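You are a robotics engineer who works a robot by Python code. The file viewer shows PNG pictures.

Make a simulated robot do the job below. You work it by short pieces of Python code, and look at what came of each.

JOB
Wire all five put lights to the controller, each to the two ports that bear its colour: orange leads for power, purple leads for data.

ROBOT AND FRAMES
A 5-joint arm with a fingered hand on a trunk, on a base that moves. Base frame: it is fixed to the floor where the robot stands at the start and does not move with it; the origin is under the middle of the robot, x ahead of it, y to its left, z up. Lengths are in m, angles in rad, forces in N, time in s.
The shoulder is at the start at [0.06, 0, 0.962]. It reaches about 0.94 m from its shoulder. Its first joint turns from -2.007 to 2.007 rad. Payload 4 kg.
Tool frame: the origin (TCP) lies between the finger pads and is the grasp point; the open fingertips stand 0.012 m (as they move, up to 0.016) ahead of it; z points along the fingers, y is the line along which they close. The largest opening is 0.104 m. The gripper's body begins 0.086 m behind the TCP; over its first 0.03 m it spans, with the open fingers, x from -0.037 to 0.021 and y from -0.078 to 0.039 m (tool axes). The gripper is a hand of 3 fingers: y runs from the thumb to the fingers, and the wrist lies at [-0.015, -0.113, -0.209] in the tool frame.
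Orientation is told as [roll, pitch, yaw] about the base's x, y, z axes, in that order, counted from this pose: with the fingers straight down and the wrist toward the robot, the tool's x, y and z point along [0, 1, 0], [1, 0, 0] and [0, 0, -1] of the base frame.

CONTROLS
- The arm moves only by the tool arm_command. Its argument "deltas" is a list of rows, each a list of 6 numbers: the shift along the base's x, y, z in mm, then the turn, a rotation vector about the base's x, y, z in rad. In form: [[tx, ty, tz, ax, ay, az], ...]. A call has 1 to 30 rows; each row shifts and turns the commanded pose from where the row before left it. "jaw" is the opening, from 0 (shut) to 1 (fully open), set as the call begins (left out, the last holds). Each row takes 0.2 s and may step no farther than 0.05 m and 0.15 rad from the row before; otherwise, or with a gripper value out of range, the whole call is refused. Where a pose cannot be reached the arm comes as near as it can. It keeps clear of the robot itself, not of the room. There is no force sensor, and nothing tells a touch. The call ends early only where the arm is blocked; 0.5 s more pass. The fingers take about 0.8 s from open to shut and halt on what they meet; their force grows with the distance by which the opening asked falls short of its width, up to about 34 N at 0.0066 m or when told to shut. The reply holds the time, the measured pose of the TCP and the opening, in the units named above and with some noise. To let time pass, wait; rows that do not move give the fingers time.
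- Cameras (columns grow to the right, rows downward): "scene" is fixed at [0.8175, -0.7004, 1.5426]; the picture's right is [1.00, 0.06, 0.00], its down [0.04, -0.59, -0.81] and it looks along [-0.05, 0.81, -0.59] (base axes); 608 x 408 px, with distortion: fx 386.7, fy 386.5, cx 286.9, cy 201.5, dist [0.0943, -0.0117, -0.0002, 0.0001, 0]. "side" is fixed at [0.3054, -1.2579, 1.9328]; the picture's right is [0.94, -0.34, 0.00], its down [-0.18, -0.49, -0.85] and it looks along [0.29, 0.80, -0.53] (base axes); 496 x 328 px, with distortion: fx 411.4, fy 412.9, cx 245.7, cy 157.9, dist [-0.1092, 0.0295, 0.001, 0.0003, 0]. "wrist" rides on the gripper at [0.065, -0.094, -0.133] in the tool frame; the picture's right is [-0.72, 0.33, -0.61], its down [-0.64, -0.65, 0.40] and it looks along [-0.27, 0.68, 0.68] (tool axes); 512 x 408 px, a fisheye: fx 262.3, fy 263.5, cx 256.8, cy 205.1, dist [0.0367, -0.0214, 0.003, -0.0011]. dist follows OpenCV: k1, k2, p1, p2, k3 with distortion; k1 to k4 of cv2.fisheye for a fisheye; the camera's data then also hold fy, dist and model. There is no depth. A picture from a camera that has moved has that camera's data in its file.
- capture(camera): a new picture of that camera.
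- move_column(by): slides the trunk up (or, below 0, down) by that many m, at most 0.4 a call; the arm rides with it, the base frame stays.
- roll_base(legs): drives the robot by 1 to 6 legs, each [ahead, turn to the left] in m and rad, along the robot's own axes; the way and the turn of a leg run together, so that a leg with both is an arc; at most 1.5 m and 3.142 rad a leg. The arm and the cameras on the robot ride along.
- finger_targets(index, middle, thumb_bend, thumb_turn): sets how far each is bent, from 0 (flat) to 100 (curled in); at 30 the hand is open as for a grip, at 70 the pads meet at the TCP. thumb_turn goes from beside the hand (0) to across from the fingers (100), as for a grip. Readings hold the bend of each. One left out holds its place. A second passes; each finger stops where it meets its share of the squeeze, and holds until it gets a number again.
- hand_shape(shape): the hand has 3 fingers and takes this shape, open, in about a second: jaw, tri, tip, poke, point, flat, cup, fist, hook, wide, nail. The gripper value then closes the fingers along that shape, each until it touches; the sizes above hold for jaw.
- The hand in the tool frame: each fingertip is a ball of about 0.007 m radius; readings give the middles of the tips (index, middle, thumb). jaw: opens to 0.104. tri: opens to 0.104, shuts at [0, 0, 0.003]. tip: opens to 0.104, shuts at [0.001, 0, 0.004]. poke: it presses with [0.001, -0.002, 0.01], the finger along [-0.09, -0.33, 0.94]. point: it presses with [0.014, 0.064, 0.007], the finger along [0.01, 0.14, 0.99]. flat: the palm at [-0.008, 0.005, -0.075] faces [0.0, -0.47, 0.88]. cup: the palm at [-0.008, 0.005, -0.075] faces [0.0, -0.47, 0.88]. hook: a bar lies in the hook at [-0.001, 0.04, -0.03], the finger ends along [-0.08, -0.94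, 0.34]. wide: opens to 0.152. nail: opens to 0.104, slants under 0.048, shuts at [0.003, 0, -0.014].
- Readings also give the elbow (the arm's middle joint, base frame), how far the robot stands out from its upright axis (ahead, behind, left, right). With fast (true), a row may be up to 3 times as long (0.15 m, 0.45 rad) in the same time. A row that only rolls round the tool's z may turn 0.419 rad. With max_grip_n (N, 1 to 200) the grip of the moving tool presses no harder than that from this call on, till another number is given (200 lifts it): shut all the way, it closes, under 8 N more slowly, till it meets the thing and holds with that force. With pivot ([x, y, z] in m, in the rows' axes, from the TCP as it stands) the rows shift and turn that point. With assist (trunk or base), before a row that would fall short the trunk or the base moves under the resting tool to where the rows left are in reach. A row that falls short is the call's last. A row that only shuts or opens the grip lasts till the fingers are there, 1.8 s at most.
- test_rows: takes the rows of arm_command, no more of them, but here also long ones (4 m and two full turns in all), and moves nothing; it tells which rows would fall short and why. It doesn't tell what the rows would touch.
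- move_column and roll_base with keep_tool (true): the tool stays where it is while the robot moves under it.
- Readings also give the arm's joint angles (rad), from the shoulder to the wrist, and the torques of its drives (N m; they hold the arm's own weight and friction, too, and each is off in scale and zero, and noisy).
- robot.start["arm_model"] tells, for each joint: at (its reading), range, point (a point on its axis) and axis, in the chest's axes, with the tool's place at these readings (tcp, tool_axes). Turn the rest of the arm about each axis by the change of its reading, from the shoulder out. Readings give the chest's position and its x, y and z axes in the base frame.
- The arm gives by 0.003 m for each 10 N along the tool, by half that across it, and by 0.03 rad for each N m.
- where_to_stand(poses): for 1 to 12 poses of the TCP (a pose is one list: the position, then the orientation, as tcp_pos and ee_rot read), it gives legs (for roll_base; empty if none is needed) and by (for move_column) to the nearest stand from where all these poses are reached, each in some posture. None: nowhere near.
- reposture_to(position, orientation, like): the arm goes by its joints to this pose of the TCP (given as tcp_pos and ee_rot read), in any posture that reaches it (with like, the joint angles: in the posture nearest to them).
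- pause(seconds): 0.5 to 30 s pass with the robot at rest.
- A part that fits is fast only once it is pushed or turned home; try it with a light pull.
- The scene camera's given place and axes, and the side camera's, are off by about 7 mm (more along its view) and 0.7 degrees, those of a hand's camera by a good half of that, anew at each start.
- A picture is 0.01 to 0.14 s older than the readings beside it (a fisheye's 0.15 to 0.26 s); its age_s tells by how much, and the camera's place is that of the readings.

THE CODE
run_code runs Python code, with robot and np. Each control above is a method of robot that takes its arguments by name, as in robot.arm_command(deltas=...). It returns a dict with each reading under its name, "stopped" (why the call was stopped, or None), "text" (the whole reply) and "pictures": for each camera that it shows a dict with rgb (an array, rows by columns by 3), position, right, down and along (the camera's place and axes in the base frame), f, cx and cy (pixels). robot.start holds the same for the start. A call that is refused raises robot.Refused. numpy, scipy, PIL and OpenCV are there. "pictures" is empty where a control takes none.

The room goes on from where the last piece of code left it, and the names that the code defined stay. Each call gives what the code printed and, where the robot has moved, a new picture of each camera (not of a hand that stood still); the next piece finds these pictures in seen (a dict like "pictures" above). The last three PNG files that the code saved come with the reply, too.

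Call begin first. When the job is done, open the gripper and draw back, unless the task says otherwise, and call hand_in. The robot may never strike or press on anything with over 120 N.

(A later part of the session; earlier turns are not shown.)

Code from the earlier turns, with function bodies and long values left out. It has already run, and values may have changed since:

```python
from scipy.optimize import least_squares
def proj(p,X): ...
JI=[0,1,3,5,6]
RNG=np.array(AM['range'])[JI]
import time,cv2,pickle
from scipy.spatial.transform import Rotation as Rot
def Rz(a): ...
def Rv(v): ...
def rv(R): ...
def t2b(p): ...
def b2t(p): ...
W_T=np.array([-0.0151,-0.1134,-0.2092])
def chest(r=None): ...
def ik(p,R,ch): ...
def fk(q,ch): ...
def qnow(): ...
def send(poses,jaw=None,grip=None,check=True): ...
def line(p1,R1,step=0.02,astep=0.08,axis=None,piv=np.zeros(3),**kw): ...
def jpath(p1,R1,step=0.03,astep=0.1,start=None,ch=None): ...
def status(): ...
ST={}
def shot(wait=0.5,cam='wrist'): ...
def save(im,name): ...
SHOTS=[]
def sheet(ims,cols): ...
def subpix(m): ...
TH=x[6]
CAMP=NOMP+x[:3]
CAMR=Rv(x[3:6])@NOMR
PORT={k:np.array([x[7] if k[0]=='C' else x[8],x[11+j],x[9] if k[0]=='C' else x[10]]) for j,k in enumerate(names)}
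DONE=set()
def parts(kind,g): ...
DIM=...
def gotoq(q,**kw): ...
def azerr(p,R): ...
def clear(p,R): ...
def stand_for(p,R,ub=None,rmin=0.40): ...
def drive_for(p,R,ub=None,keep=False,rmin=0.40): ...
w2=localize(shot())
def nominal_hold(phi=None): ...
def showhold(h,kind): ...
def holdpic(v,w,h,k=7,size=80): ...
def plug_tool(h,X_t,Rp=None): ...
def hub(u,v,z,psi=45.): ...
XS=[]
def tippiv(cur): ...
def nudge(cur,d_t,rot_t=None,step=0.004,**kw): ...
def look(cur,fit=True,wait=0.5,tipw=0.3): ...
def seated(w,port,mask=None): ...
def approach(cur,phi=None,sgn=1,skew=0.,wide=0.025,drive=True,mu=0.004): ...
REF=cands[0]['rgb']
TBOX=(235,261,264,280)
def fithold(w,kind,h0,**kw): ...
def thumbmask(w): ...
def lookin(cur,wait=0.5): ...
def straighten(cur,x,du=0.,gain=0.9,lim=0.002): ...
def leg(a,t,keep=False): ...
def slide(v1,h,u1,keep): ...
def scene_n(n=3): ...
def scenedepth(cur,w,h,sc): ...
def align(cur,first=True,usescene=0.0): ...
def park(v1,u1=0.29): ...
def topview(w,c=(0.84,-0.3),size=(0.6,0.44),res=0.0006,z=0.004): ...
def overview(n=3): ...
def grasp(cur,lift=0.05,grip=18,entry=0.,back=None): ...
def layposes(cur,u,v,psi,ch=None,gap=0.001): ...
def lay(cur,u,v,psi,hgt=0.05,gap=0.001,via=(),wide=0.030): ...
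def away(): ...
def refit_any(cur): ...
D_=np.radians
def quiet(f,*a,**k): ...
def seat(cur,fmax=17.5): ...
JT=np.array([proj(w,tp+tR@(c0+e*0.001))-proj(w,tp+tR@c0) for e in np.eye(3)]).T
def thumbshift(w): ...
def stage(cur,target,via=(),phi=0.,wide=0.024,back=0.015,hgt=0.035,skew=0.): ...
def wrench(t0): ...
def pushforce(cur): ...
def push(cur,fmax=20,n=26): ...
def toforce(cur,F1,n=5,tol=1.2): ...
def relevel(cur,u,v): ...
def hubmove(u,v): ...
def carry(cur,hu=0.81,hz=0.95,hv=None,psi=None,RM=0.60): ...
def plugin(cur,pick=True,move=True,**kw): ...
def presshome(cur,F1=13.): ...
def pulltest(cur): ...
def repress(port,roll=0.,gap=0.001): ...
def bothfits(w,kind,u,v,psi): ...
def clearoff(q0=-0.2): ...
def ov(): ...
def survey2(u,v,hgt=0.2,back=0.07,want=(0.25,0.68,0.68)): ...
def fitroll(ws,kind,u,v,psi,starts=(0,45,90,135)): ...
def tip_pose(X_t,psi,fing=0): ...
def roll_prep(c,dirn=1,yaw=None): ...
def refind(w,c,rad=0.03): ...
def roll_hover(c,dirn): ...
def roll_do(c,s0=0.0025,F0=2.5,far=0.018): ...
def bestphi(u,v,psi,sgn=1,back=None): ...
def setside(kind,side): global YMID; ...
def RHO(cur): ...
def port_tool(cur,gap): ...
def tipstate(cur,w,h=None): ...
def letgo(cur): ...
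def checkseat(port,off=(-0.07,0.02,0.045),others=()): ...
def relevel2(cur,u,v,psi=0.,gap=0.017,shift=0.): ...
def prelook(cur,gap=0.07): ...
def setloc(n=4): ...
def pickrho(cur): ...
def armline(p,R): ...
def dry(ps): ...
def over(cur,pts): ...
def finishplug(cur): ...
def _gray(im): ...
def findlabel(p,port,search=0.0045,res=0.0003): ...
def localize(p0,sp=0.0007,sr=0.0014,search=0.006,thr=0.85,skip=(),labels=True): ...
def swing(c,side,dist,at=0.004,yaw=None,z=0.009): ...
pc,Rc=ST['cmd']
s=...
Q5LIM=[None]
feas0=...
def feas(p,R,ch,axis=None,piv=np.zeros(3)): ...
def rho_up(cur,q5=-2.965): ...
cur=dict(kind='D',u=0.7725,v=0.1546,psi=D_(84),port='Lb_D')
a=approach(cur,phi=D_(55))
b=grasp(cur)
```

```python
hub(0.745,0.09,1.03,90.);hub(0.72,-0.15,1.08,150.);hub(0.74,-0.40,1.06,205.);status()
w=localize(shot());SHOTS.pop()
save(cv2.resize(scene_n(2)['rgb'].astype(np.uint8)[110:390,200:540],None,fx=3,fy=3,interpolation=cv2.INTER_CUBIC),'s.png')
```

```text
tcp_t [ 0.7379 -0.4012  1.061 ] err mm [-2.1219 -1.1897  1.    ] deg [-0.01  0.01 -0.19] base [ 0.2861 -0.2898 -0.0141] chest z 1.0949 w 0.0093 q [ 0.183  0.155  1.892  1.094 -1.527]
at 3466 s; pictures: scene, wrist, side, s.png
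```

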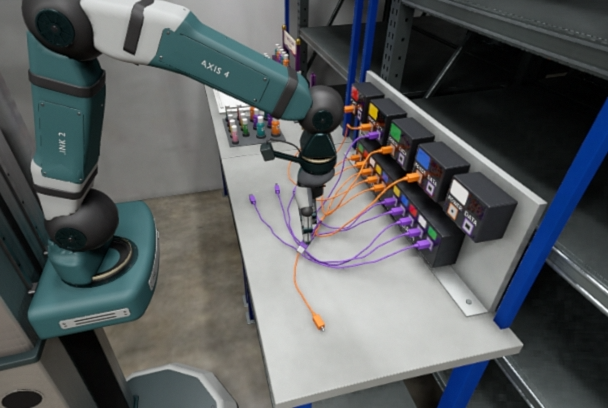

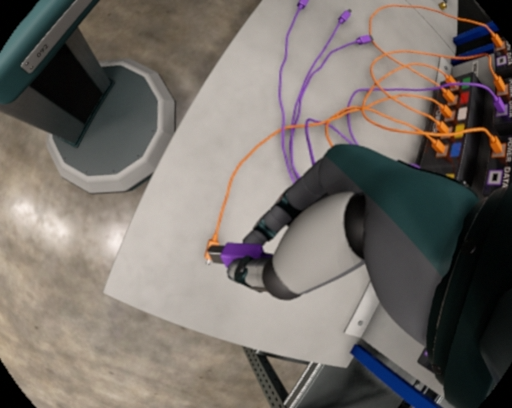

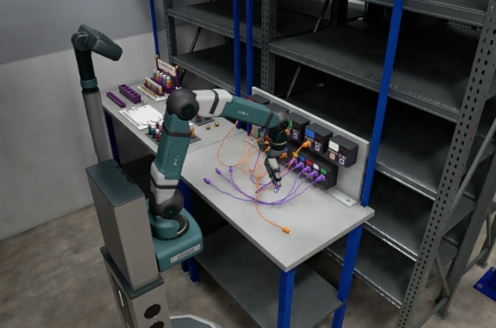

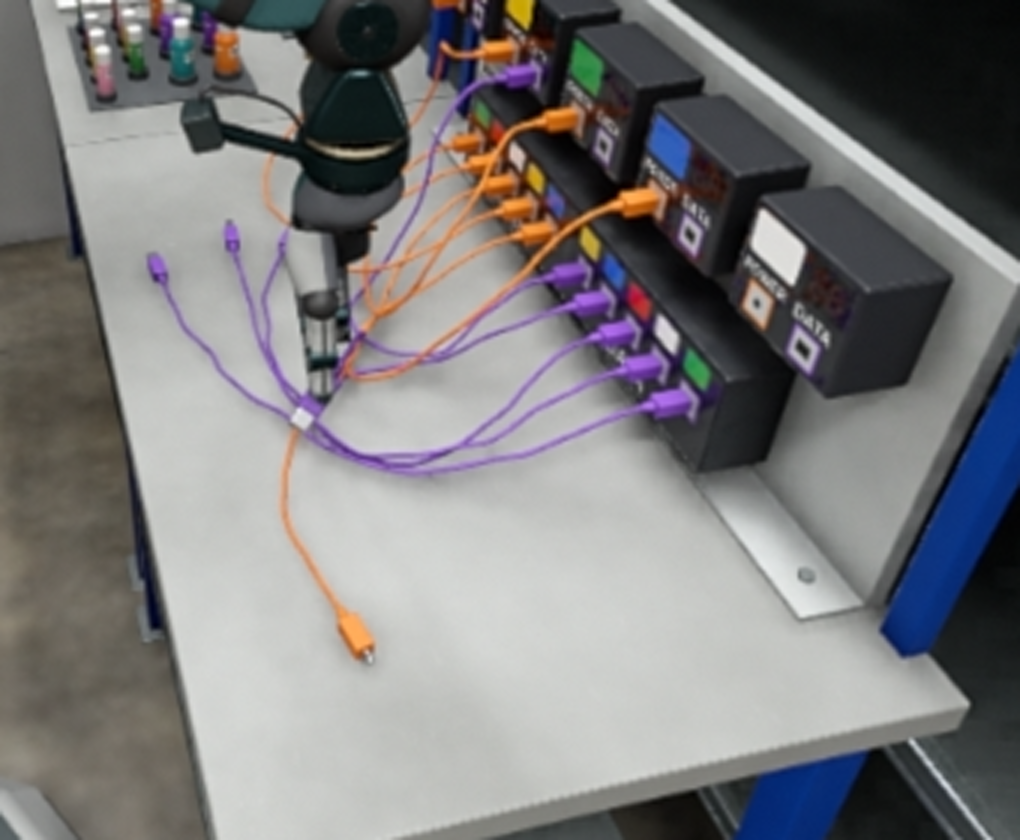

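```python
hubmove(0.75,-0.36)
rho_up(cur,-2.975);p,R=port_tool(cur,0.0)
drive_for(p,R,ub=0.335,keep=True);status()
p,R=port_tool(cur,0.10);Q5LIM[0]=-2.985
p1,R1=feas(p+t2b([0,-0.02,0.03]),R,chest());print(ik(p1,R1,chest()))
ps=jpath(p1,R1,0.02,0.07)
print(np.array([np.r_[b2t(a),b2t(a+b@W_T),b2t(a+b@CAMP),clear(a,b),np.degrees(np.arctan2(*b2t(b@cur['h'][1][:,0])[1::-1]))] for a,b in ps[::4]]).round(3))
```

```text
rho 96.0 stand [ 0.34  -0.769] D 0.566
stand [ 0.334  -0.7656  0.0119] wanted 0.335 -0.773 az err deg -0.40
tcp_t [ 0.7537 -0.3749  1.0589] err mm [0. 0. 0.] deg [0. 0. 0.] base [ 0.334  -0.7656  0.0119] chest z 1.0962 w 0.0093 q [-0.82   0.6    1.246  1.297 -0.478]
(array([-0.7226,  0.4581,  1.8118, -0.1068, -2.9388]), np.float64(0.4871332702707862))
[[   0.758   -0.373    1.059    0.776   -0.346    1.296    0.694   -0.36     1.225    0.187    0.242 -146.53 ]
 [   0.777   -0.368    1.062    0.768   -0.355    1.3      0.699   -0.385    1.221    0.19     0.242 -130.286]
 [   0.796   -0.362    1.064    0.759   -0.366    1.3      0.709   -0.408    1.212    0.193    0.242 -109.8  ]
 [   0.814   -0.356    1.066    0.75    -0.379    1.295    0.724   -0.429    1.201    0.195    0.222  -84.602]
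 [   0.833   -0.35     1.068    0.743   -0.394    1.285    0.744   -0.446    1.189    0.197    0.201  -58.623]
 [   0.851   -0.344    1.071    0.737   -0.408    1.27     0.766   -0.458    1.178    0.197    0.181  -37.468]
 [   0.87    -0.338    1.073    0.735   -0.422    1.251    0.791   -0.466    1.169    0.198    0.163  -22.303]
 [   0.889   -0.332    1.075    0.736   -0.434    1.228    0.815   -0.469    1.162    0.197    0.146  -11.421]
 [   0.907   -0.327    1.077    0.742   -0.443    1.204    0.837   -0.469    1.159    0.186    0.131   -2.998]]
at 3506 s; pictures: scene, wrist, side
```

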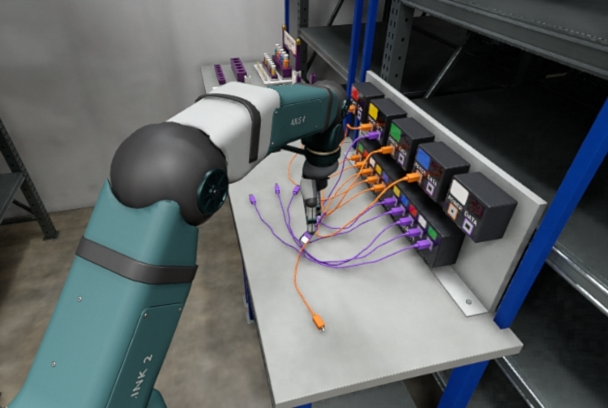

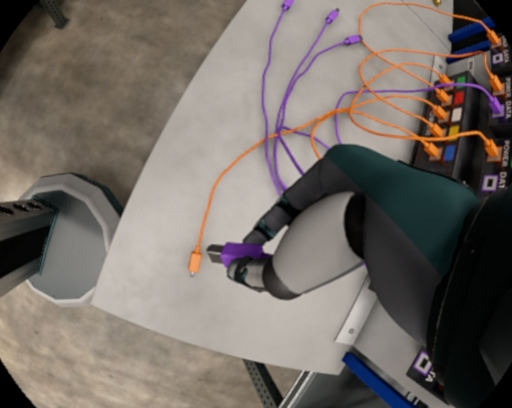

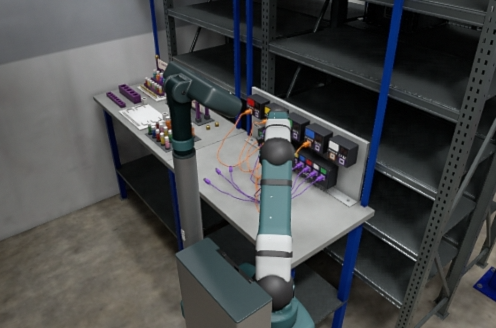

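```python
send(ps);status()
p,R=port_tool(cur,0.04);line(*feas(p+t2b([0,-0.005,0.008]),R,chest()),step=0.012)
w=localize(shot());SHOTS.pop();SHADE[0]=False
h,e,v,sd=fithold(w,'D',cur['h'],sy=0.0001);print(showhold(h,'D'),e,w['thumb'],w['ports'],tipstate(cur,w,h));a=holdpic(v,w,h,k=5,size=90)
SHADE[0]=True;h,e,v,sd=fithold(w,'D',cur['h'],sy=0.0001);print(showhold(h,'D'),e);save(np.vstack([a,holdpic(v,w,h,k=5,size=90)]),'a.png');status()
```

```text
tcp_t [ 0.9202 -0.3232  1.0824] err mm [-0.8777 -1.0897  3.2613] deg [-0.06 -0.14 -0.2 ] base [ 0.3339 -0.7655  0.0119] chest z 1.0962 w 0.0099 q [-0.719  0.456  1.808 -0.105 -2.941]
thumb match poor 0.67
shoulder [1.01 1.18 1.2 ] tip [12.88  0.25 -0.25] roll,pitch,yaw [ 1.1  6.9 -4.5] 5.680346684581737 (array([-3.5042,  5.2694]), np.float64(-0.004668964634256736), 0.6665765047073364) ['Lg_D', 'lg_d', 'lb_p', 'Lb_D', 'lb_d', 'Lw_P', 'lw_p', 'Lw_D', 'lw_d'] (array([-0.0392, -0.0093,  0.009 ]), array([4.5196, 6.3185, 4.4211]))
thumb match poor 0.67
shoulder [-0.19  2.34  2.84] tip [11.81  2.19  2.46] roll,pitch,yaw [ 0.3  1.8 -0.7] 4.743724007937442
tcp_t [ 0.9805 -0.3093  1.0595] err mm [-0.6299 -2.2085  2.3613] deg [ 0.02 -0.08 -0.15] base [ 0.3339 -0.7655  0.0119] chest z 1.0962 w 0.0099 q [-0.679  0.63   1.592 -0.061 -2.96 ]
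at 3516 s; pictures: scene, wrist, side, a.png
```

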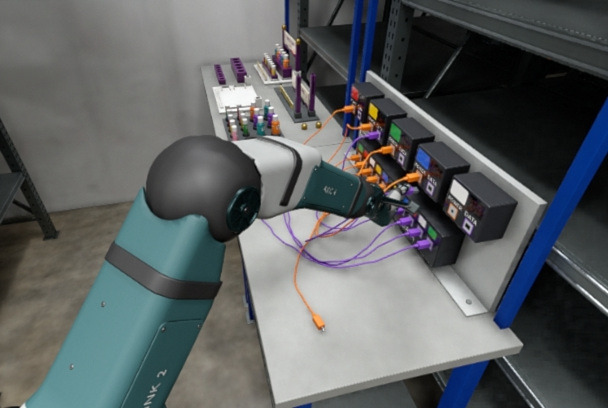

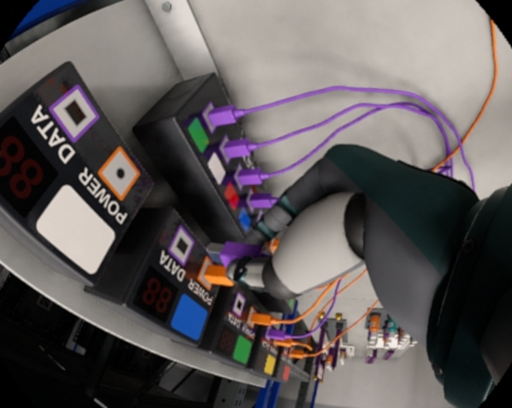

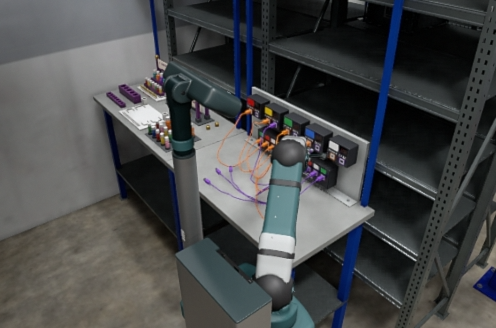

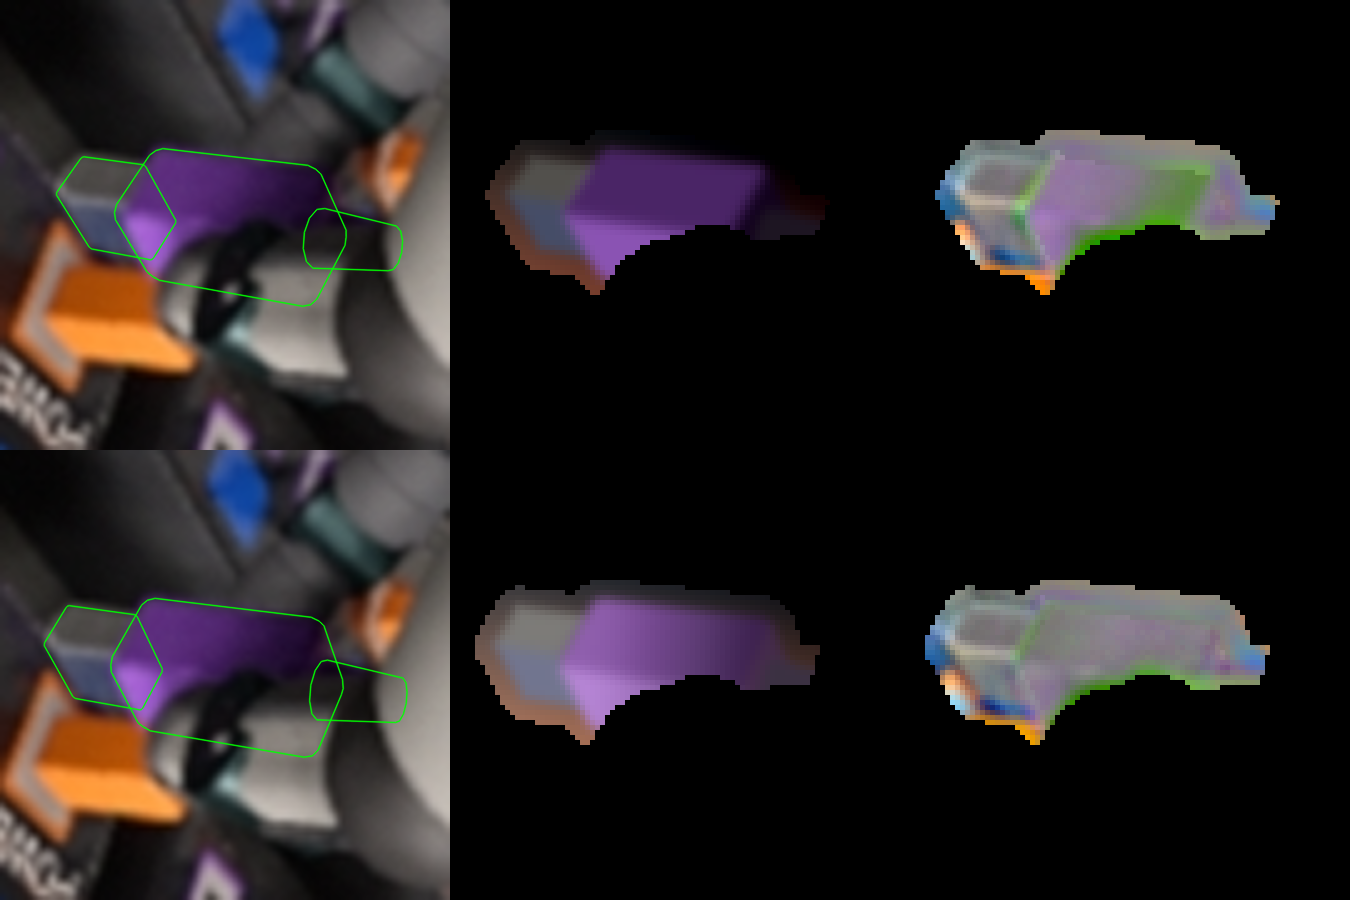

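```python
print(TBOX,JT,ST['r']['fingertips'])
x0,y0,x1,y1=TBOX
def edge(im):
    g=np.sqrt(cv2.cvtColor(im,cv2.COLOR_RGB2GRAY).astype(np.float32)+4);g=cv2.GaussianBlur(g,(0,0),0.7)
    m=np.hypot(cv2.Sobel(g,cv2.CV_32F,1,0),cv2.Sobel(g,cv2.CV_32F,0,1));return m/(cv2.GaussianBlur(m,(0,0),4)+0.5)
for box in (TBOX,(226,256,300,305),(255,255,310,305)):
    a0,b0,a1,b1=box
    x,y,v=subpix(cv2.matchTemplate(edge(w['rgb'])[b0-10:b1+10,a0-10:a1+10],edge(REF)[b0:b1,a0:a1],cv2.TM_CCOEFF_NORMED));d=np.array([x-10,y-10]);print(box,d.round(2),round(v,2),np.linalg.solve(JT[:,:2],d).round(2))
def crop(im): return cv2.resize((255*(im[215:315,200:320]/255.)**0.7).astype(np.uint8),None,fx=5,fy=5,interpolation=cv2.INTER_CUBIC)
A=crop(REF);B=crop(w['rgb']);tp,tR=w['tool2']
for hh,col in ((cur['h'],(0,255,0)),(h,(255,255,0))):
    X,R=tp+tR@hh[0],tR@hh[1]
    for pts,c_,h_ in parts('D',DIM['D']):
        uv=(proj(w,pts@R.T+X)-[200,215]+.5)*5-.5;cv2.polylines(B,[(cv2.convexHull(uv.astype(np.float32))*16).astype(np.int32)],True,col,1,cv2.LINE_AA,4)
cv2.rectangle(A,((x0-200)*5,(y0-215)*5),((x1-200)*5,(y1-215)*5),(255,0,0),1)
save(np.hstack([A,B]),'a.png')
```

```text
(235, 261, 264, 280) [[-1.182   0.5702 -0.9061]
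 [-0.8981 -1.2657  0.3544]] [[0.0014, 0.0114, 0.0033], [-0.0079, -0.0032, -0.0589], [0.0011, -0.0131, 0.0028]]
(235, 261, 264, 280) [-1.14 -0.99] 0.5 [1.   0.07]
(226, 256, 300, 305) [-1.31  1.49] 0.46 [ 0.4  -1.47]
(255, 255, 310, 305) [-0.81  1.76] 0.59 [ 0.01 -1.4 ]
at 3516 s; pictures: a.png
```

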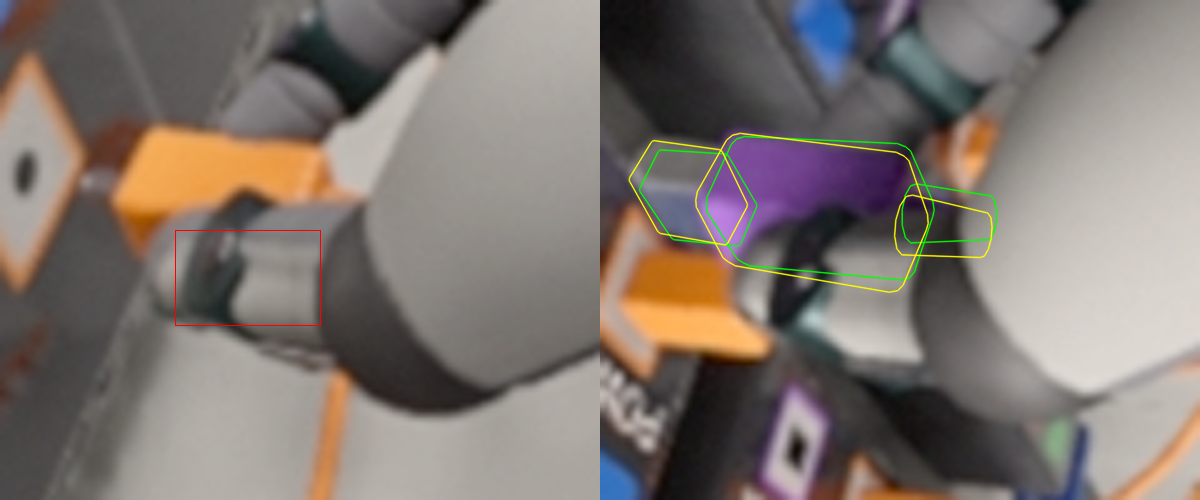

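```python
s='''
THUMBFIX=[None]
if 'thumbshift0' not in globals(): thumbshift0=thumbshift
def thumbshift(w):
    if THUMBFIX[0] is None or w is w2: return thumbshift0(w)
    a=np.array(THUMBFIX[0]);return JT[:,:2]@a,a[1]*0.001,1.
def align_up(cur,s_=-0.0006):
    cur['near']=False;line(*feas(*port_tool(cur,0.022),chest()),step=0.008)
    for k in range(2): w,h,v,tip,ang=look(cur);cur['h']=h
    rho_now(cur);tip,ang=tipstate(cur,w)
    nudge(cur,np.array([-0.012,0,0])-tip,-np.radians(ang))
    w,h,v,tip,ang=look(cur);pic=holdpic(v,w,h,k=5,size=90);print('hold',showhold(h,'D'))
    rd=w['tool2'][0]+w['tool2'][1]@h[0]-w['position'];rd/=np.linalg.norm(rd);cur['rd']=b2t(rd)
    cur['h']=(h[0]+w['tool2'][1].T@rd*s_,h[1]);tip,ang=tipstate(cur,w);cur['near']=True;goal=np.array([-0.003,0,0])
    for i in range(4):
        nudge(cur,(goal-tip)*([1,1,1] if i==0 else [0.6,0.6,0.6]),-np.radians(ang) if i==0 else None)
        w,_,v,tip,ang=look(cur,fit=False)
        if np.abs((tip-goal)[1:]).max()<0.0004: break
    cur.pop('x',None);cur['tip']=tip;print('q5 %.1f'%np.degrees(qnow()[4]),'true roll %.1f'%(ang[0]+np.degrees(cur['rho'])-90));return pic
def rho_now(cur):
    for r in np.radians(np.arange(90,108,0.25)):
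        cur['rho']=r;p,R=port_tool(cur,0.);s_=stand_for(p,R,0.34);q,D=ik(p,R,(t2b([s_[0],s_[1],chest()[0][2]]),Rz(TH)))
        if Q5LIM[0]<q[4]<0: break
    print('rho %.1f az err %.1f'%(np.degrees(r),np.degrees(azerr(p,R))))
'''
open('lib56.py','w').write(s);exec(s)
THUMBFIX[0]=(0.2,-1.6);Q5LIM[0]=-2.99
h,e,v,sd=fithold(w,'D',cur['h'],sy=0.0001);h,e,v,sd=fithold(w,'D',h,sy=0.0001);print(showhold(h,'D'),e);cur['h']=h;rho_now(cur)
save(holdpic(v,w,h,k=5,size=90),'a.png')
```

```text
shoulder [ 2.32 -0.07 -0.22] tip [14.32  0.16 -0.15] roll,pitch,yaw [ 1.3 -0.3  1.1] 4.40979186627895
rho 99.8 az err -5.9
at 3516 s; pictures: a.png
```

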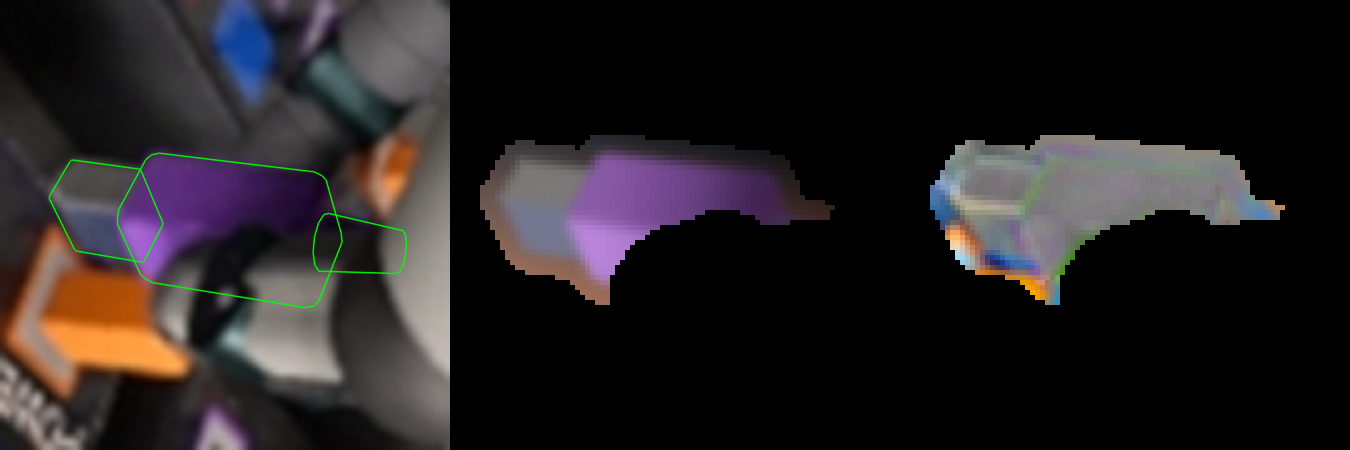

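```python
cur['rho']=D_(98)
w=localize(shot());SHOTS.pop();tip,ang=tipstate(cur,w);print(tip,ang)
nudge(cur,np.array([-0.015,0,0])-tip,step=0.008)
for k in range(2):
    w,h,v,tip,ang=look(cur,tipw=0.4);cur['h']=h;print(showhold(h,'D'))
save(holdpic(v,w,h,k=5,size=90),'a.png');rho_now(cur);print(np.degrees(qnow()[4]))
```

```text
[-0.0378 -0.0095  0.009 ] [ 1.8052  1.9604 -3.6455]
tip [-15.58  -0.13   0.01] ang [ 2.4  2.1 -5. ] | by hand [-15.43   0.53   0.05] | fit 4.4 n10 lag [ 0.2 -2.8  1.8] tq [-0.36, -20.5, -8.12, -0.91, -0.07] w 0.0099
shoulder [ 2.22 -0.01  0.21] tip [14.21  0.21  0.53] roll,pitch,yaw [ 2.5 -1.5  1. ]
tip [-15.76  -0.4    0.17] ang [ 2.7  1.9 -5.4] | by hand [-15.66  -0.16   0.03] | fit 4.5 n10 lag [ 0.1 -2.8  1.8] tq [-0.28, -20.44, -8.18, -0.91, -0.06] w 0.0098
shoulder [2.13 0.09 0.36] tip [14.12  0.37  0.75] roll,pitch,yaw [ 2.8 -1.8  1.3]
rho 101.2 az err -8.0
-170.11116937434142
at 3519 s; pictures: scene, wrist, side, a.png
```

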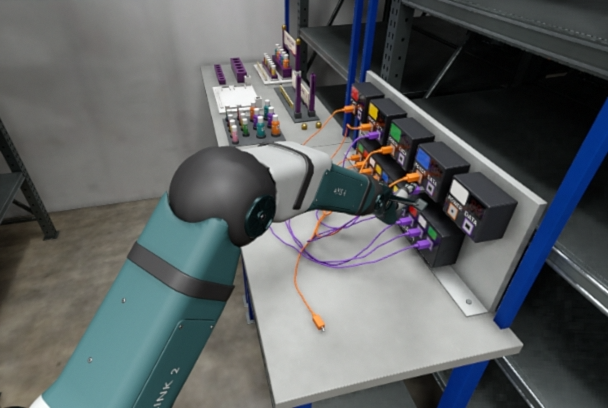

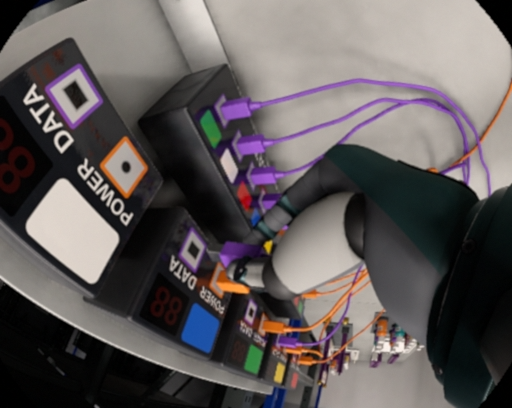

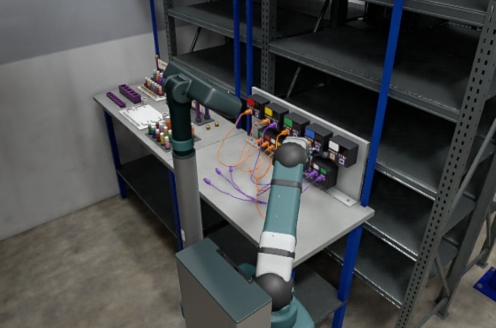

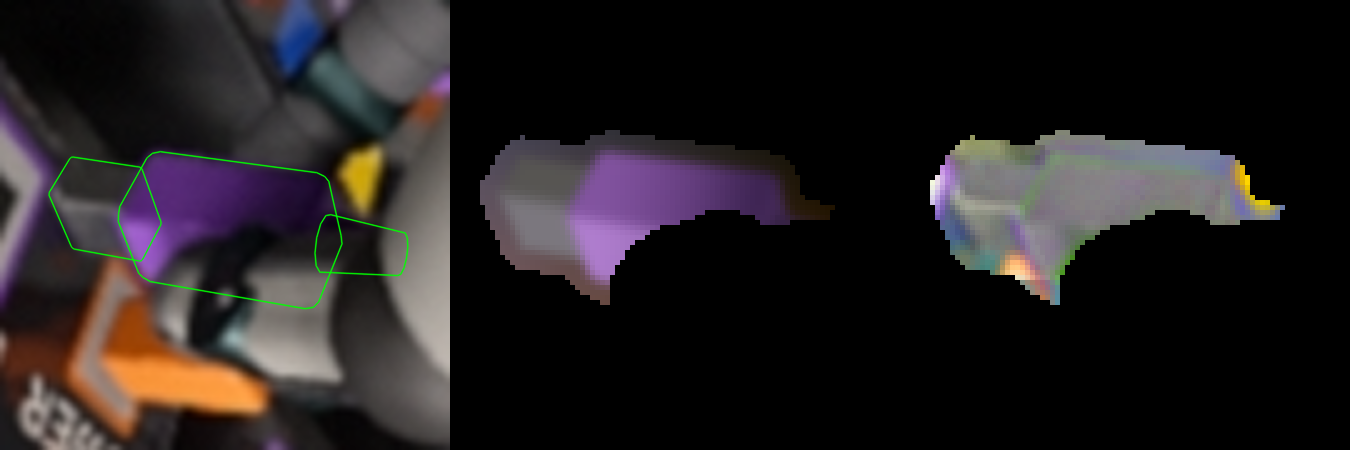

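```python
ims=[shot(0.5)['rgb'].astype(np.float32) for i in range(5)];del SHOTS[-5:]
av=np.mean(ims,0);c_=av[232:282,203:283]
g=(255*(np.clip(c_,0,255)/255)**0.5)
pur=np.clip((np.minimum(c_[...,0],c_[...,2])-c_[...,1])/(c_.mean(2)+10)*400+60,0,255)
K=12
A=cv2.resize(g.astype(np.uint8),None,fx=K,fy=K,interpolation=cv2.INTER_CUBIC);B=cv2.cvtColor(cv2.resize(pur.astype(np.uint8),None,fx=K,fy=K,interpolation=cv2.INTER_CUBIC),cv2.COLOR_GRAY2RGB)
tp,tR=w['tool2'];X,R=tp+tR@h[0],tR@h[1]
for im in (B,):
  for pts,c0_,h_ in parts('D',DIM['D']):
    uv=(proj(w,pts@R.T+X)-[203,232]+.5)*K-.5;cv2.polylines(im,[(cv2.convexHull(uv.astype(np.float32))*16).astype(np.int32)],True,(0,255,0),1,cv2.LINE_AA,4)
save(np.vstack([A,B]),'a.png')
```

```text
at 3521 s; pictures: scene, wrist, side, a.png
```

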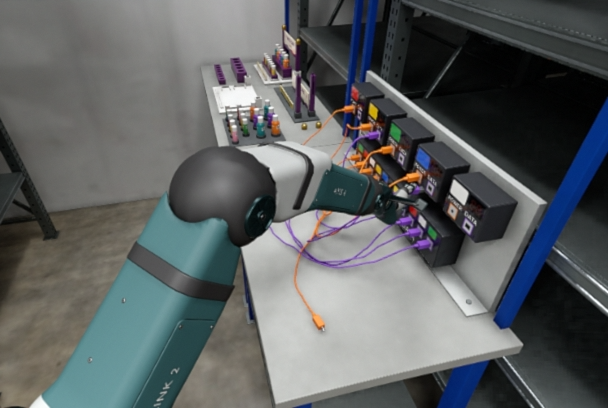

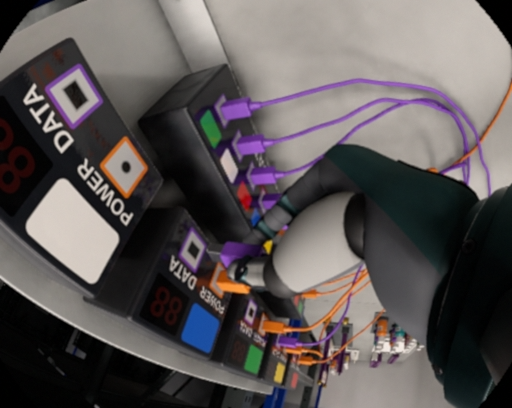

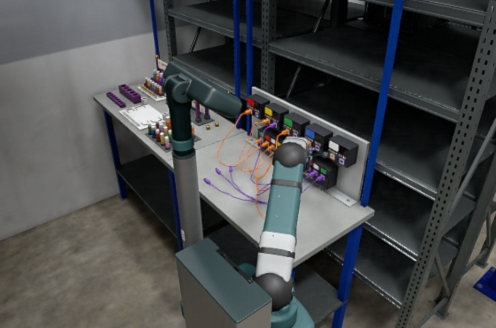

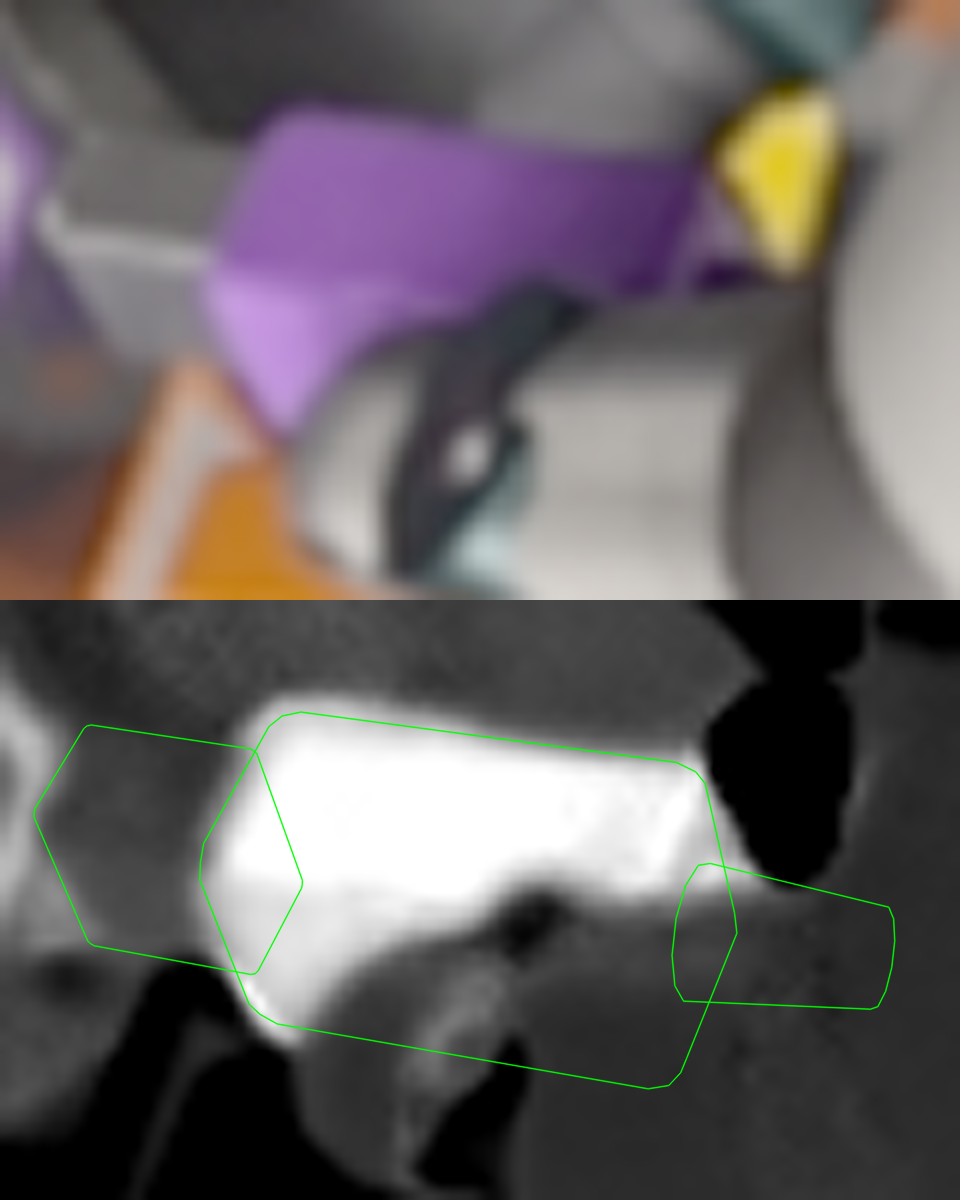

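```python
Q5LIM[0]=-2.996
def setpose(cur,tipgoal,pitch):
    w=localize(shot());SHOTS.pop();tip,ang=tipstate(cur,w);pc,Rc=ST['cmd'];piv=tippiv(cur);ch=chest();P=pc+Rc@piv+t2b(np.array(tipgoal)-tip);q,D=ik(pc,Rc,ch)
    el=lambda R:-np.arcsin((R@cur['h'][1][:,0])[2]);want=el(Rc)+np.radians(pitch-ang[1])
    def f(x):
        a,b=fk(np.r_[x,Q5LIM[0]+0.001],ch);return np.r_[(a+b@piv-P)*1000,(el(b)-want)*100]
    o=least_squares(f,q[:4]);send([fk(np.r_[o.x,Q5LIM[0]+0.001],ch)])
rd=w['tool2'][0]+w['tool2'][1]@h[0]-w['position'];rd/=np.linalg.norm(rd);cur['rd']=b2t(rd);print(cur['rd'])
cur['h']=(h[0]+w['tool2'][1].T@rd*-0.0006,h[1]);cur['rho']=np.pi/2
setpose(cur,[-0.008,0,0],2.5);cur['near']=True;goal=np.array([-0.003,0,0])
for i in range(5):
    w,_,v,tip,ang=look(cur,fit=False)
    if np.abs((tip-goal)[1:]).max()<0.0004 and i>0: break
    nudge(cur,(goal-tip)*(1 if i==0 else 0.6))
print(np.degrees(qnow()[4]));cur['t0']=np.array(ST['r']['joint torques'])[JI];pics=[]
def feed(cur,d,n=1):
    for i in range(n):
        nudge(cur,d,step=0.002);w=localize(shot(0.5),skip=(cur['port'],));SHOTS.pop();tip,ang=tipstate(cur,w);F=wrench(cur['t0'])
        print('by hand',(tip*1000).round(2),'F',F.round(1));pics.append(cv2.resize((255*(w['rgb'][225:285,180:270]/255.)**0.7).astype(np.uint8),None,fx=5,fy=5,interpolation=cv2.INTER_CUBIC))
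        if F[0]>4: break
    return w
w=feed(cur,[0.002,0,0]);w=feed(cur,[0.001,0,0],4);save(sheet(pics,3),'a.png')
```

```text
[ 0.5055  0.749  -0.4284]
tip [-8.12  0.22 -1.03] ang [ 8.6  2.2 -4.9] | by hand [-8.12  0.22 -1.03] | fit 0.0 n9 lag [-0.  -2.6  0.5] tq [-0.41, -20.94, -8.16, -0.92, -0.03] w 0.0086
tip [-2.88 -0.58  1.01] ang [ 8.1  2.2 -5. ] | by hand [-2.88 -0.58  1.01] | fit 0.0 n9 lag [ 0.1 -3.3  1.6] tq [-0.43, -20.88, -8.32, -0.92, -0.05] w 0.0086
tip [-2.72 -0.1   0.12] ang [ 8.1  2.2 -5. ] | by hand [-2.72 -0.1   0.12] | fit 0.0 n8 lag [ 0.3 -3.1  1.3] tq [-0.36, -20.84, -8.3, -0.91, -0.05] w 0.0086
-172.1165216572993
by hand [-0.45  0.49 -0.13] F [-0.2 -0.1  0.2]
by hand [ 0.47  0.26 -0.05] F [-0.2 -0.2 -0.2]
by hand [ 1.03 -0.08 -0.13] F [ 0.6 -0.4  0. ]
by hand [ 1.32  0.63 -0.93] F [1.9 0.2 0.2]
by hand [ 3.02  0.08 -0.04] F [ 0.5 -1.   0.4]
at 3532 s; pictures: scene, wrist, side, a.png
```

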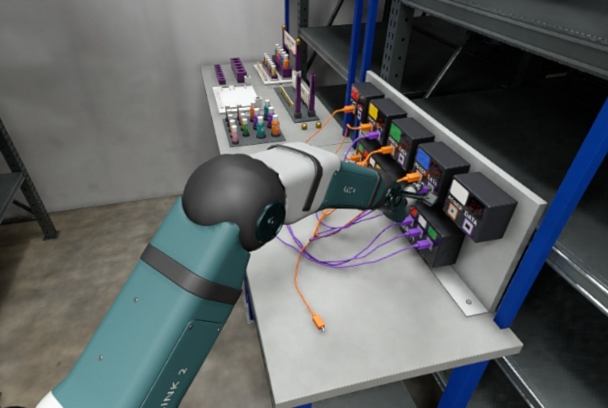

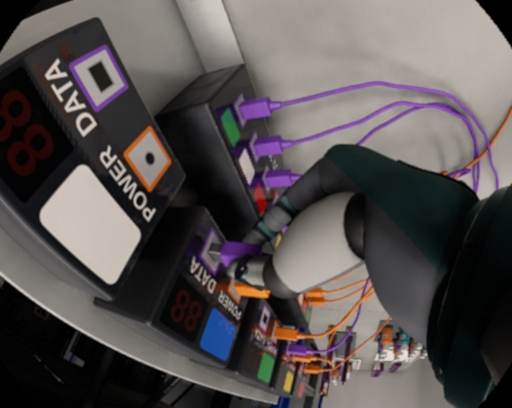

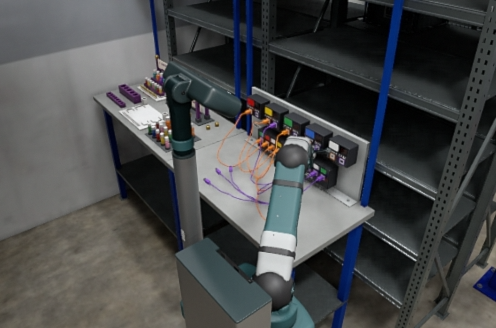

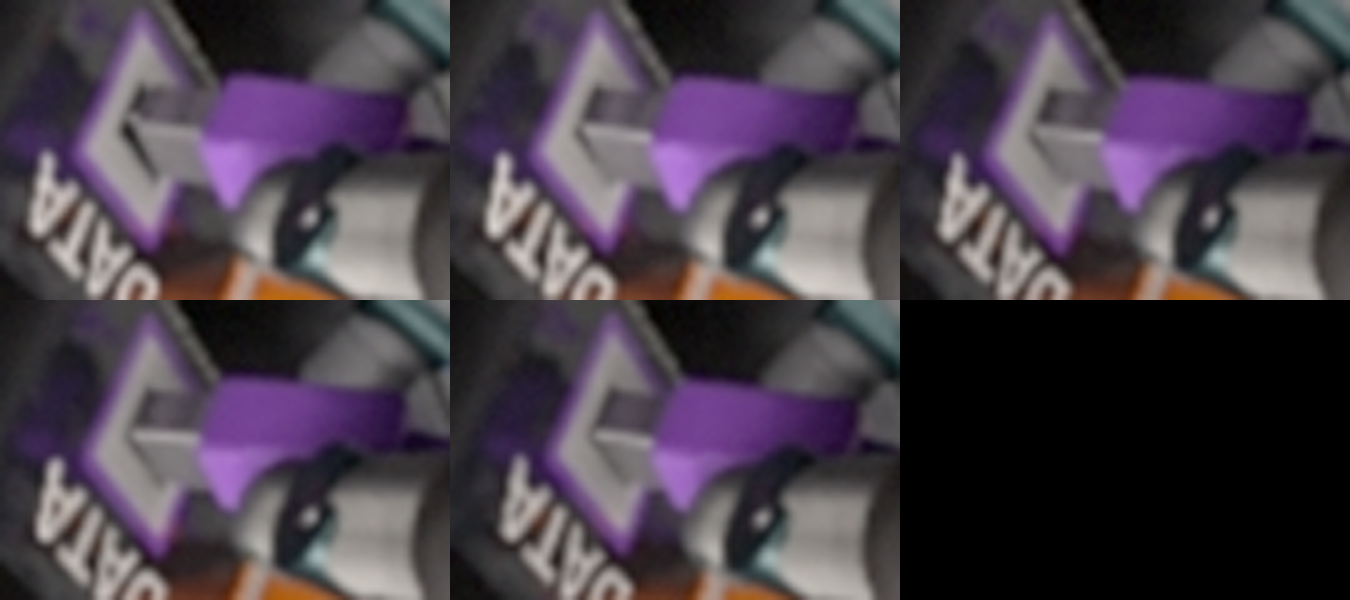

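```python
w,x,v=lookin(cur)
pics=push(cur,fmax=19,n=18);save(sheet(pics[-8:],4),'a.png');print(np.degrees(qnow()[4]))
```

```text
depth 2.89 off [-0. -0.] ang [ 7.6  1.2 -6.3] F 0.3 fit 2.3 | ymid-thumb 1.85 thumb -1.60 | hold shoulder [1.63 0.31 0.84] tip [13.61  0.73  1.4 ] roll,pitch,yaw [ 2.1 -2.7  2. ] w 0.0083
depth 3.01 off [-0. -0.] ang [ 7.3  0.6 -6.9] F 0.6 fit 2.3 | ymid-thumb 2.13 thumb -1.60 | hold shoulder [1.88 0.22 0.88] tip [13.85  0.78  1.56] roll,pitch,yaw [ 1.8 -3.2  2.7] w 0.0083
depth 3.16 off [-0.   -0.01] ang [ 6.8 -0.1 -7.3] F 2.1 fit 2.3 | ymid-thumb 2.32 thumb -1.60 | hold shoulder [1.85 0.23 0.66] tip [13.81  0.92  1.41] roll,pitch,yaw [ 1.4 -3.6  3.3] w 0.0083
depth 3.57 off [-0.01 -0.01] ang [ 6.1 -1.3 -5.9] F 1.9 fit 2.3 | ymid-thumb 2.97 thumb -1.60 | hold shoulder [ 2.22 -0.04 -0.57] tip [14.17  0.9  -0.12] roll,pitch,yaw [ 0.7 -2.1  4.5] w 0.0083
depth 3.95 off [-0.01 -0.01] ang [ 4.9 -2.1 -4.2] F 2.4 fit 2.2 | ymid-thumb 3.26 thumb -1.60 | hold shoulder [ 2.28 -0.17 -1.53] tip [14.23  0.93 -1.45] roll,pitch,yaw [-0.5 -0.3  5.3] w 0.0083
depth 4.19 off [-0.01 -0.01] ang [ 3.9 -1.5 -3.2] F 3.3 fit 2.1 | ymid-thumb 3.66 thumb -1.60 | hold shoulder [ 2.22 -0.7  -2.36] tip [14.17  0.37 -2.58] roll,pitch,yaw [-1.4  1.   5.1] w 0.0083
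depth 4.29 off [-0.01 -0.01] ang [ 3.6 -1.6 -2.3] F 5.1 fit 2.2 | ymid-thumb 3.48 thumb -1.60 | hold shoulder [ 1.95 -0.57 -2.55] tip [13.89  0.5  -2.95] roll,pitch,yaw [-1.7  1.9  5.1] w 0.0083
depth 4.58 off [-0. -0.] ang [ 2.8 -1.  -1.4] F 7.0 fit 2.3 | ymid-thumb 3.76 thumb -1.60 | hold shoulder [ 1.77 -1.14 -2.64] tip [13.72 -0.22 -3.23] roll,pitch,yaw [-2.4  2.8  4.4] w 0.0077
depth 5.48 off [-0. -0.] ang [ 2.2 -1.  -0.3] F 8.2 fit 2.4 | ymid-thumb 3.63 thumb -1.60 | hold shoulder [ 1.57 -1.08 -2.8 ] tip [13.51 -0.16 -3.63] roll,pitch,yaw [-2.9  4.   4.4] w 0.0077
depth 6.24 off [-0.  0.] ang [ 2.2 -0.8  0.3] F 8.3 fit 2.4 | ymid-thumb 3.22 thumb -1.60 | hold shoulder [ 1.31 -0.74 -2.47] tip [13.24  0.13 -3.42] roll,pitch,yaw [-2.9  4.5  4.2] w 0.0077
depth 6.85 off [0.   0.01] ang [ 2.4 -0.3  0.5] F 10.5 fit 2.6 | ymid-thumb 2.91 thumb -1.60 | hold shoulder [ 0.81 -0.61 -2.27] tip [12.74  0.14 -3.29] roll,pitch,yaw [-3.1  4.9  3.6] w 0.0077
depth 7.17 off [0.   0.01] ang [2.6 0.3 1.2] F 11.9 fit 2.6 | ymid-thumb 2.65 thumb -1.60 | hold shoulder [ 0.53 -0.57 -2.13] tip [12.46  0.02 -3.29] roll,pitch,yaw [-2.9  5.5  2.9] w 0.0077
depth 7.48 off [0.01 0.01] ang [2.4 1.4 1.5] F 13.7 fit 2.5 | ymid-thumb 2.32 thumb -1.60 | hold shoulder [-0.08 -0.58 -1.61] tip [11.85 -0.21 -2.82] roll,pitch,yaw [-3.1  5.7  1.8] w 0.0078
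depth 7.65 off [0.01 0.01] ang [2.3 1.6 2.1] F 15.0 fit 2.6 | ymid-thumb 2.38 thumb -1.60 | hold shoulder [-0.37 -0.73 -1.82] tip [11.55 -0.42 -3.14] roll,pitch,yaw [-3.3  6.3  1.5] w 0.0078
depth 11.07 off [0.01 0.02] ang [2.  2.5 1.9] F 12.0 fit 2.6 | ymid-thumb 2.34 thumb -1.60 | hold shoulder [-0.51 -0.97 -1.65] tip [11.42 -0.86 -2.93] roll,pitch,yaw [-3.6  6.2  0.5] w 0.0077
depth 11.34 off [0.01 0.02] ang [2.1 2.4 1.5] F 13.6 fit 2.7 | ymid-thumb 2.07 thumb -1.60 | hold shoulder [-0.9  -0.66 -1.29] tip [11.03 -0.53 -2.51] roll,pitch,yaw [-3.6  5.8  0.7] w 0.0079
push ends: ok True force [13.6 -2.   0.6] [[0.0003, 0.0107, 0.0044], [-0.0079, -0.0032, -0.0589], [0.0013, -0.0109, 0.0032]]
-171.77274698022083
at 3546 s; pictures: scene, wrist, side, a.png
```

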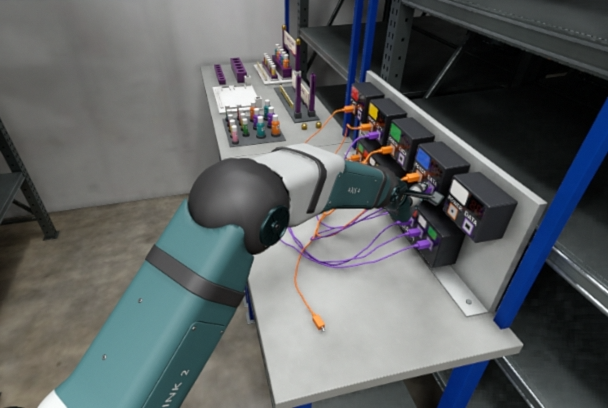

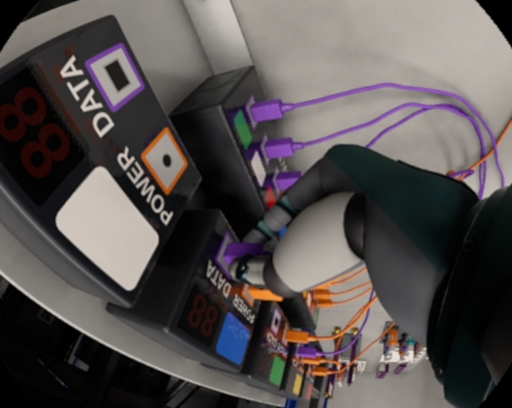

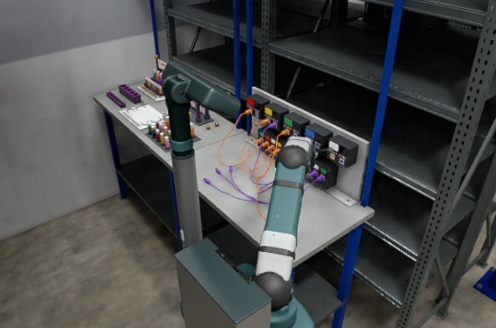

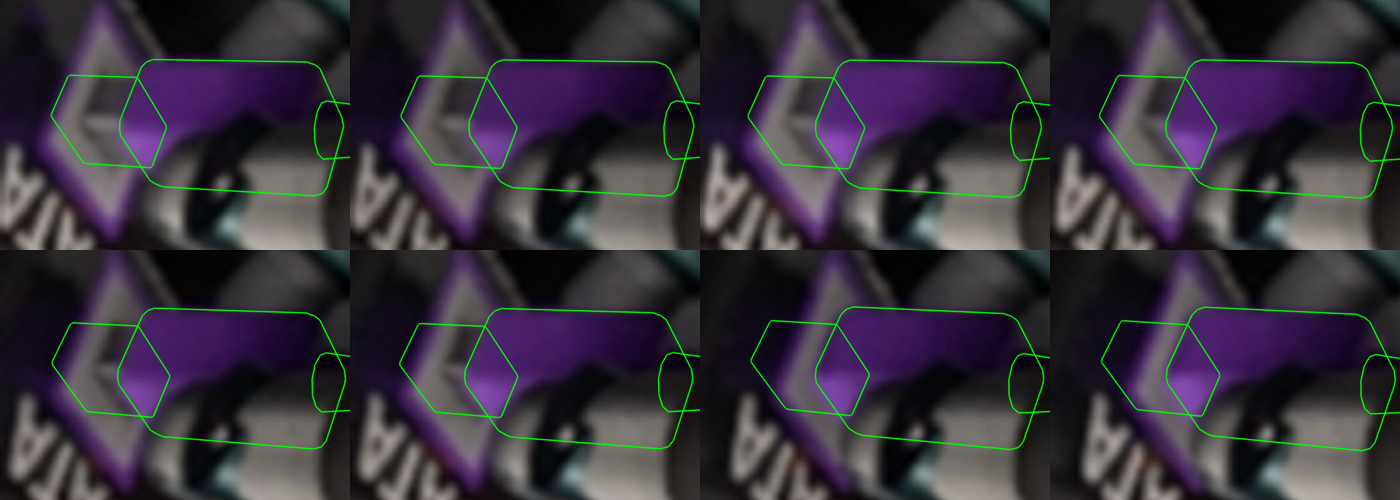

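```python
ok,t=quiet(pulltest,cur);print(t.strip().split('\n')[-1])
if ok:
    b=letgo(cur);SHADE[0]=False;THUMBFIX[0]=None
    w=localize(shot());SHOTS.pop();x,b2=seated(w,'Lb_D');x,b3=seated(w,'Lb_P');save(np.hstack([b2,b3]),'a.png')
    pickle.dump(dict(DONE=DONE,PORT=PORT,TH=TH,CAMP=CAMP,CAMR=CAMR,XS=XS,REF=REF),open('state.pkl','wb'))
status()
```

```text
pull -5.4 N at depth 11.2 holds True ; home at 11.3
Lb_D shoulder off mm [-0.81  0.02  0.06] deg [ 8.2  0.5 -0.3] fit 4.0
Lb_D shoulder off mm [-0.45  0.04  0.09] deg [ 7.5  0.  -1.7] fit 4.1
Lb_P shoulder off mm [-0.52  0.04  0.1 ] deg [12.4  0.1 -1.7] fit 4.4
tcp_t [ 0.9778 -0.3368  1.0495] err mm [-0.9639 -2.0026  0.218 ] deg [-0.26 -0.04  0.17] base [ 0.3339 -0.7655  0.0119] chest z 1.0961 w 0.025 q [-0.651  0.595  1.655 -0.047 -2.991]
at 3557 s; pictures: scene, wrist, side, a.png
```

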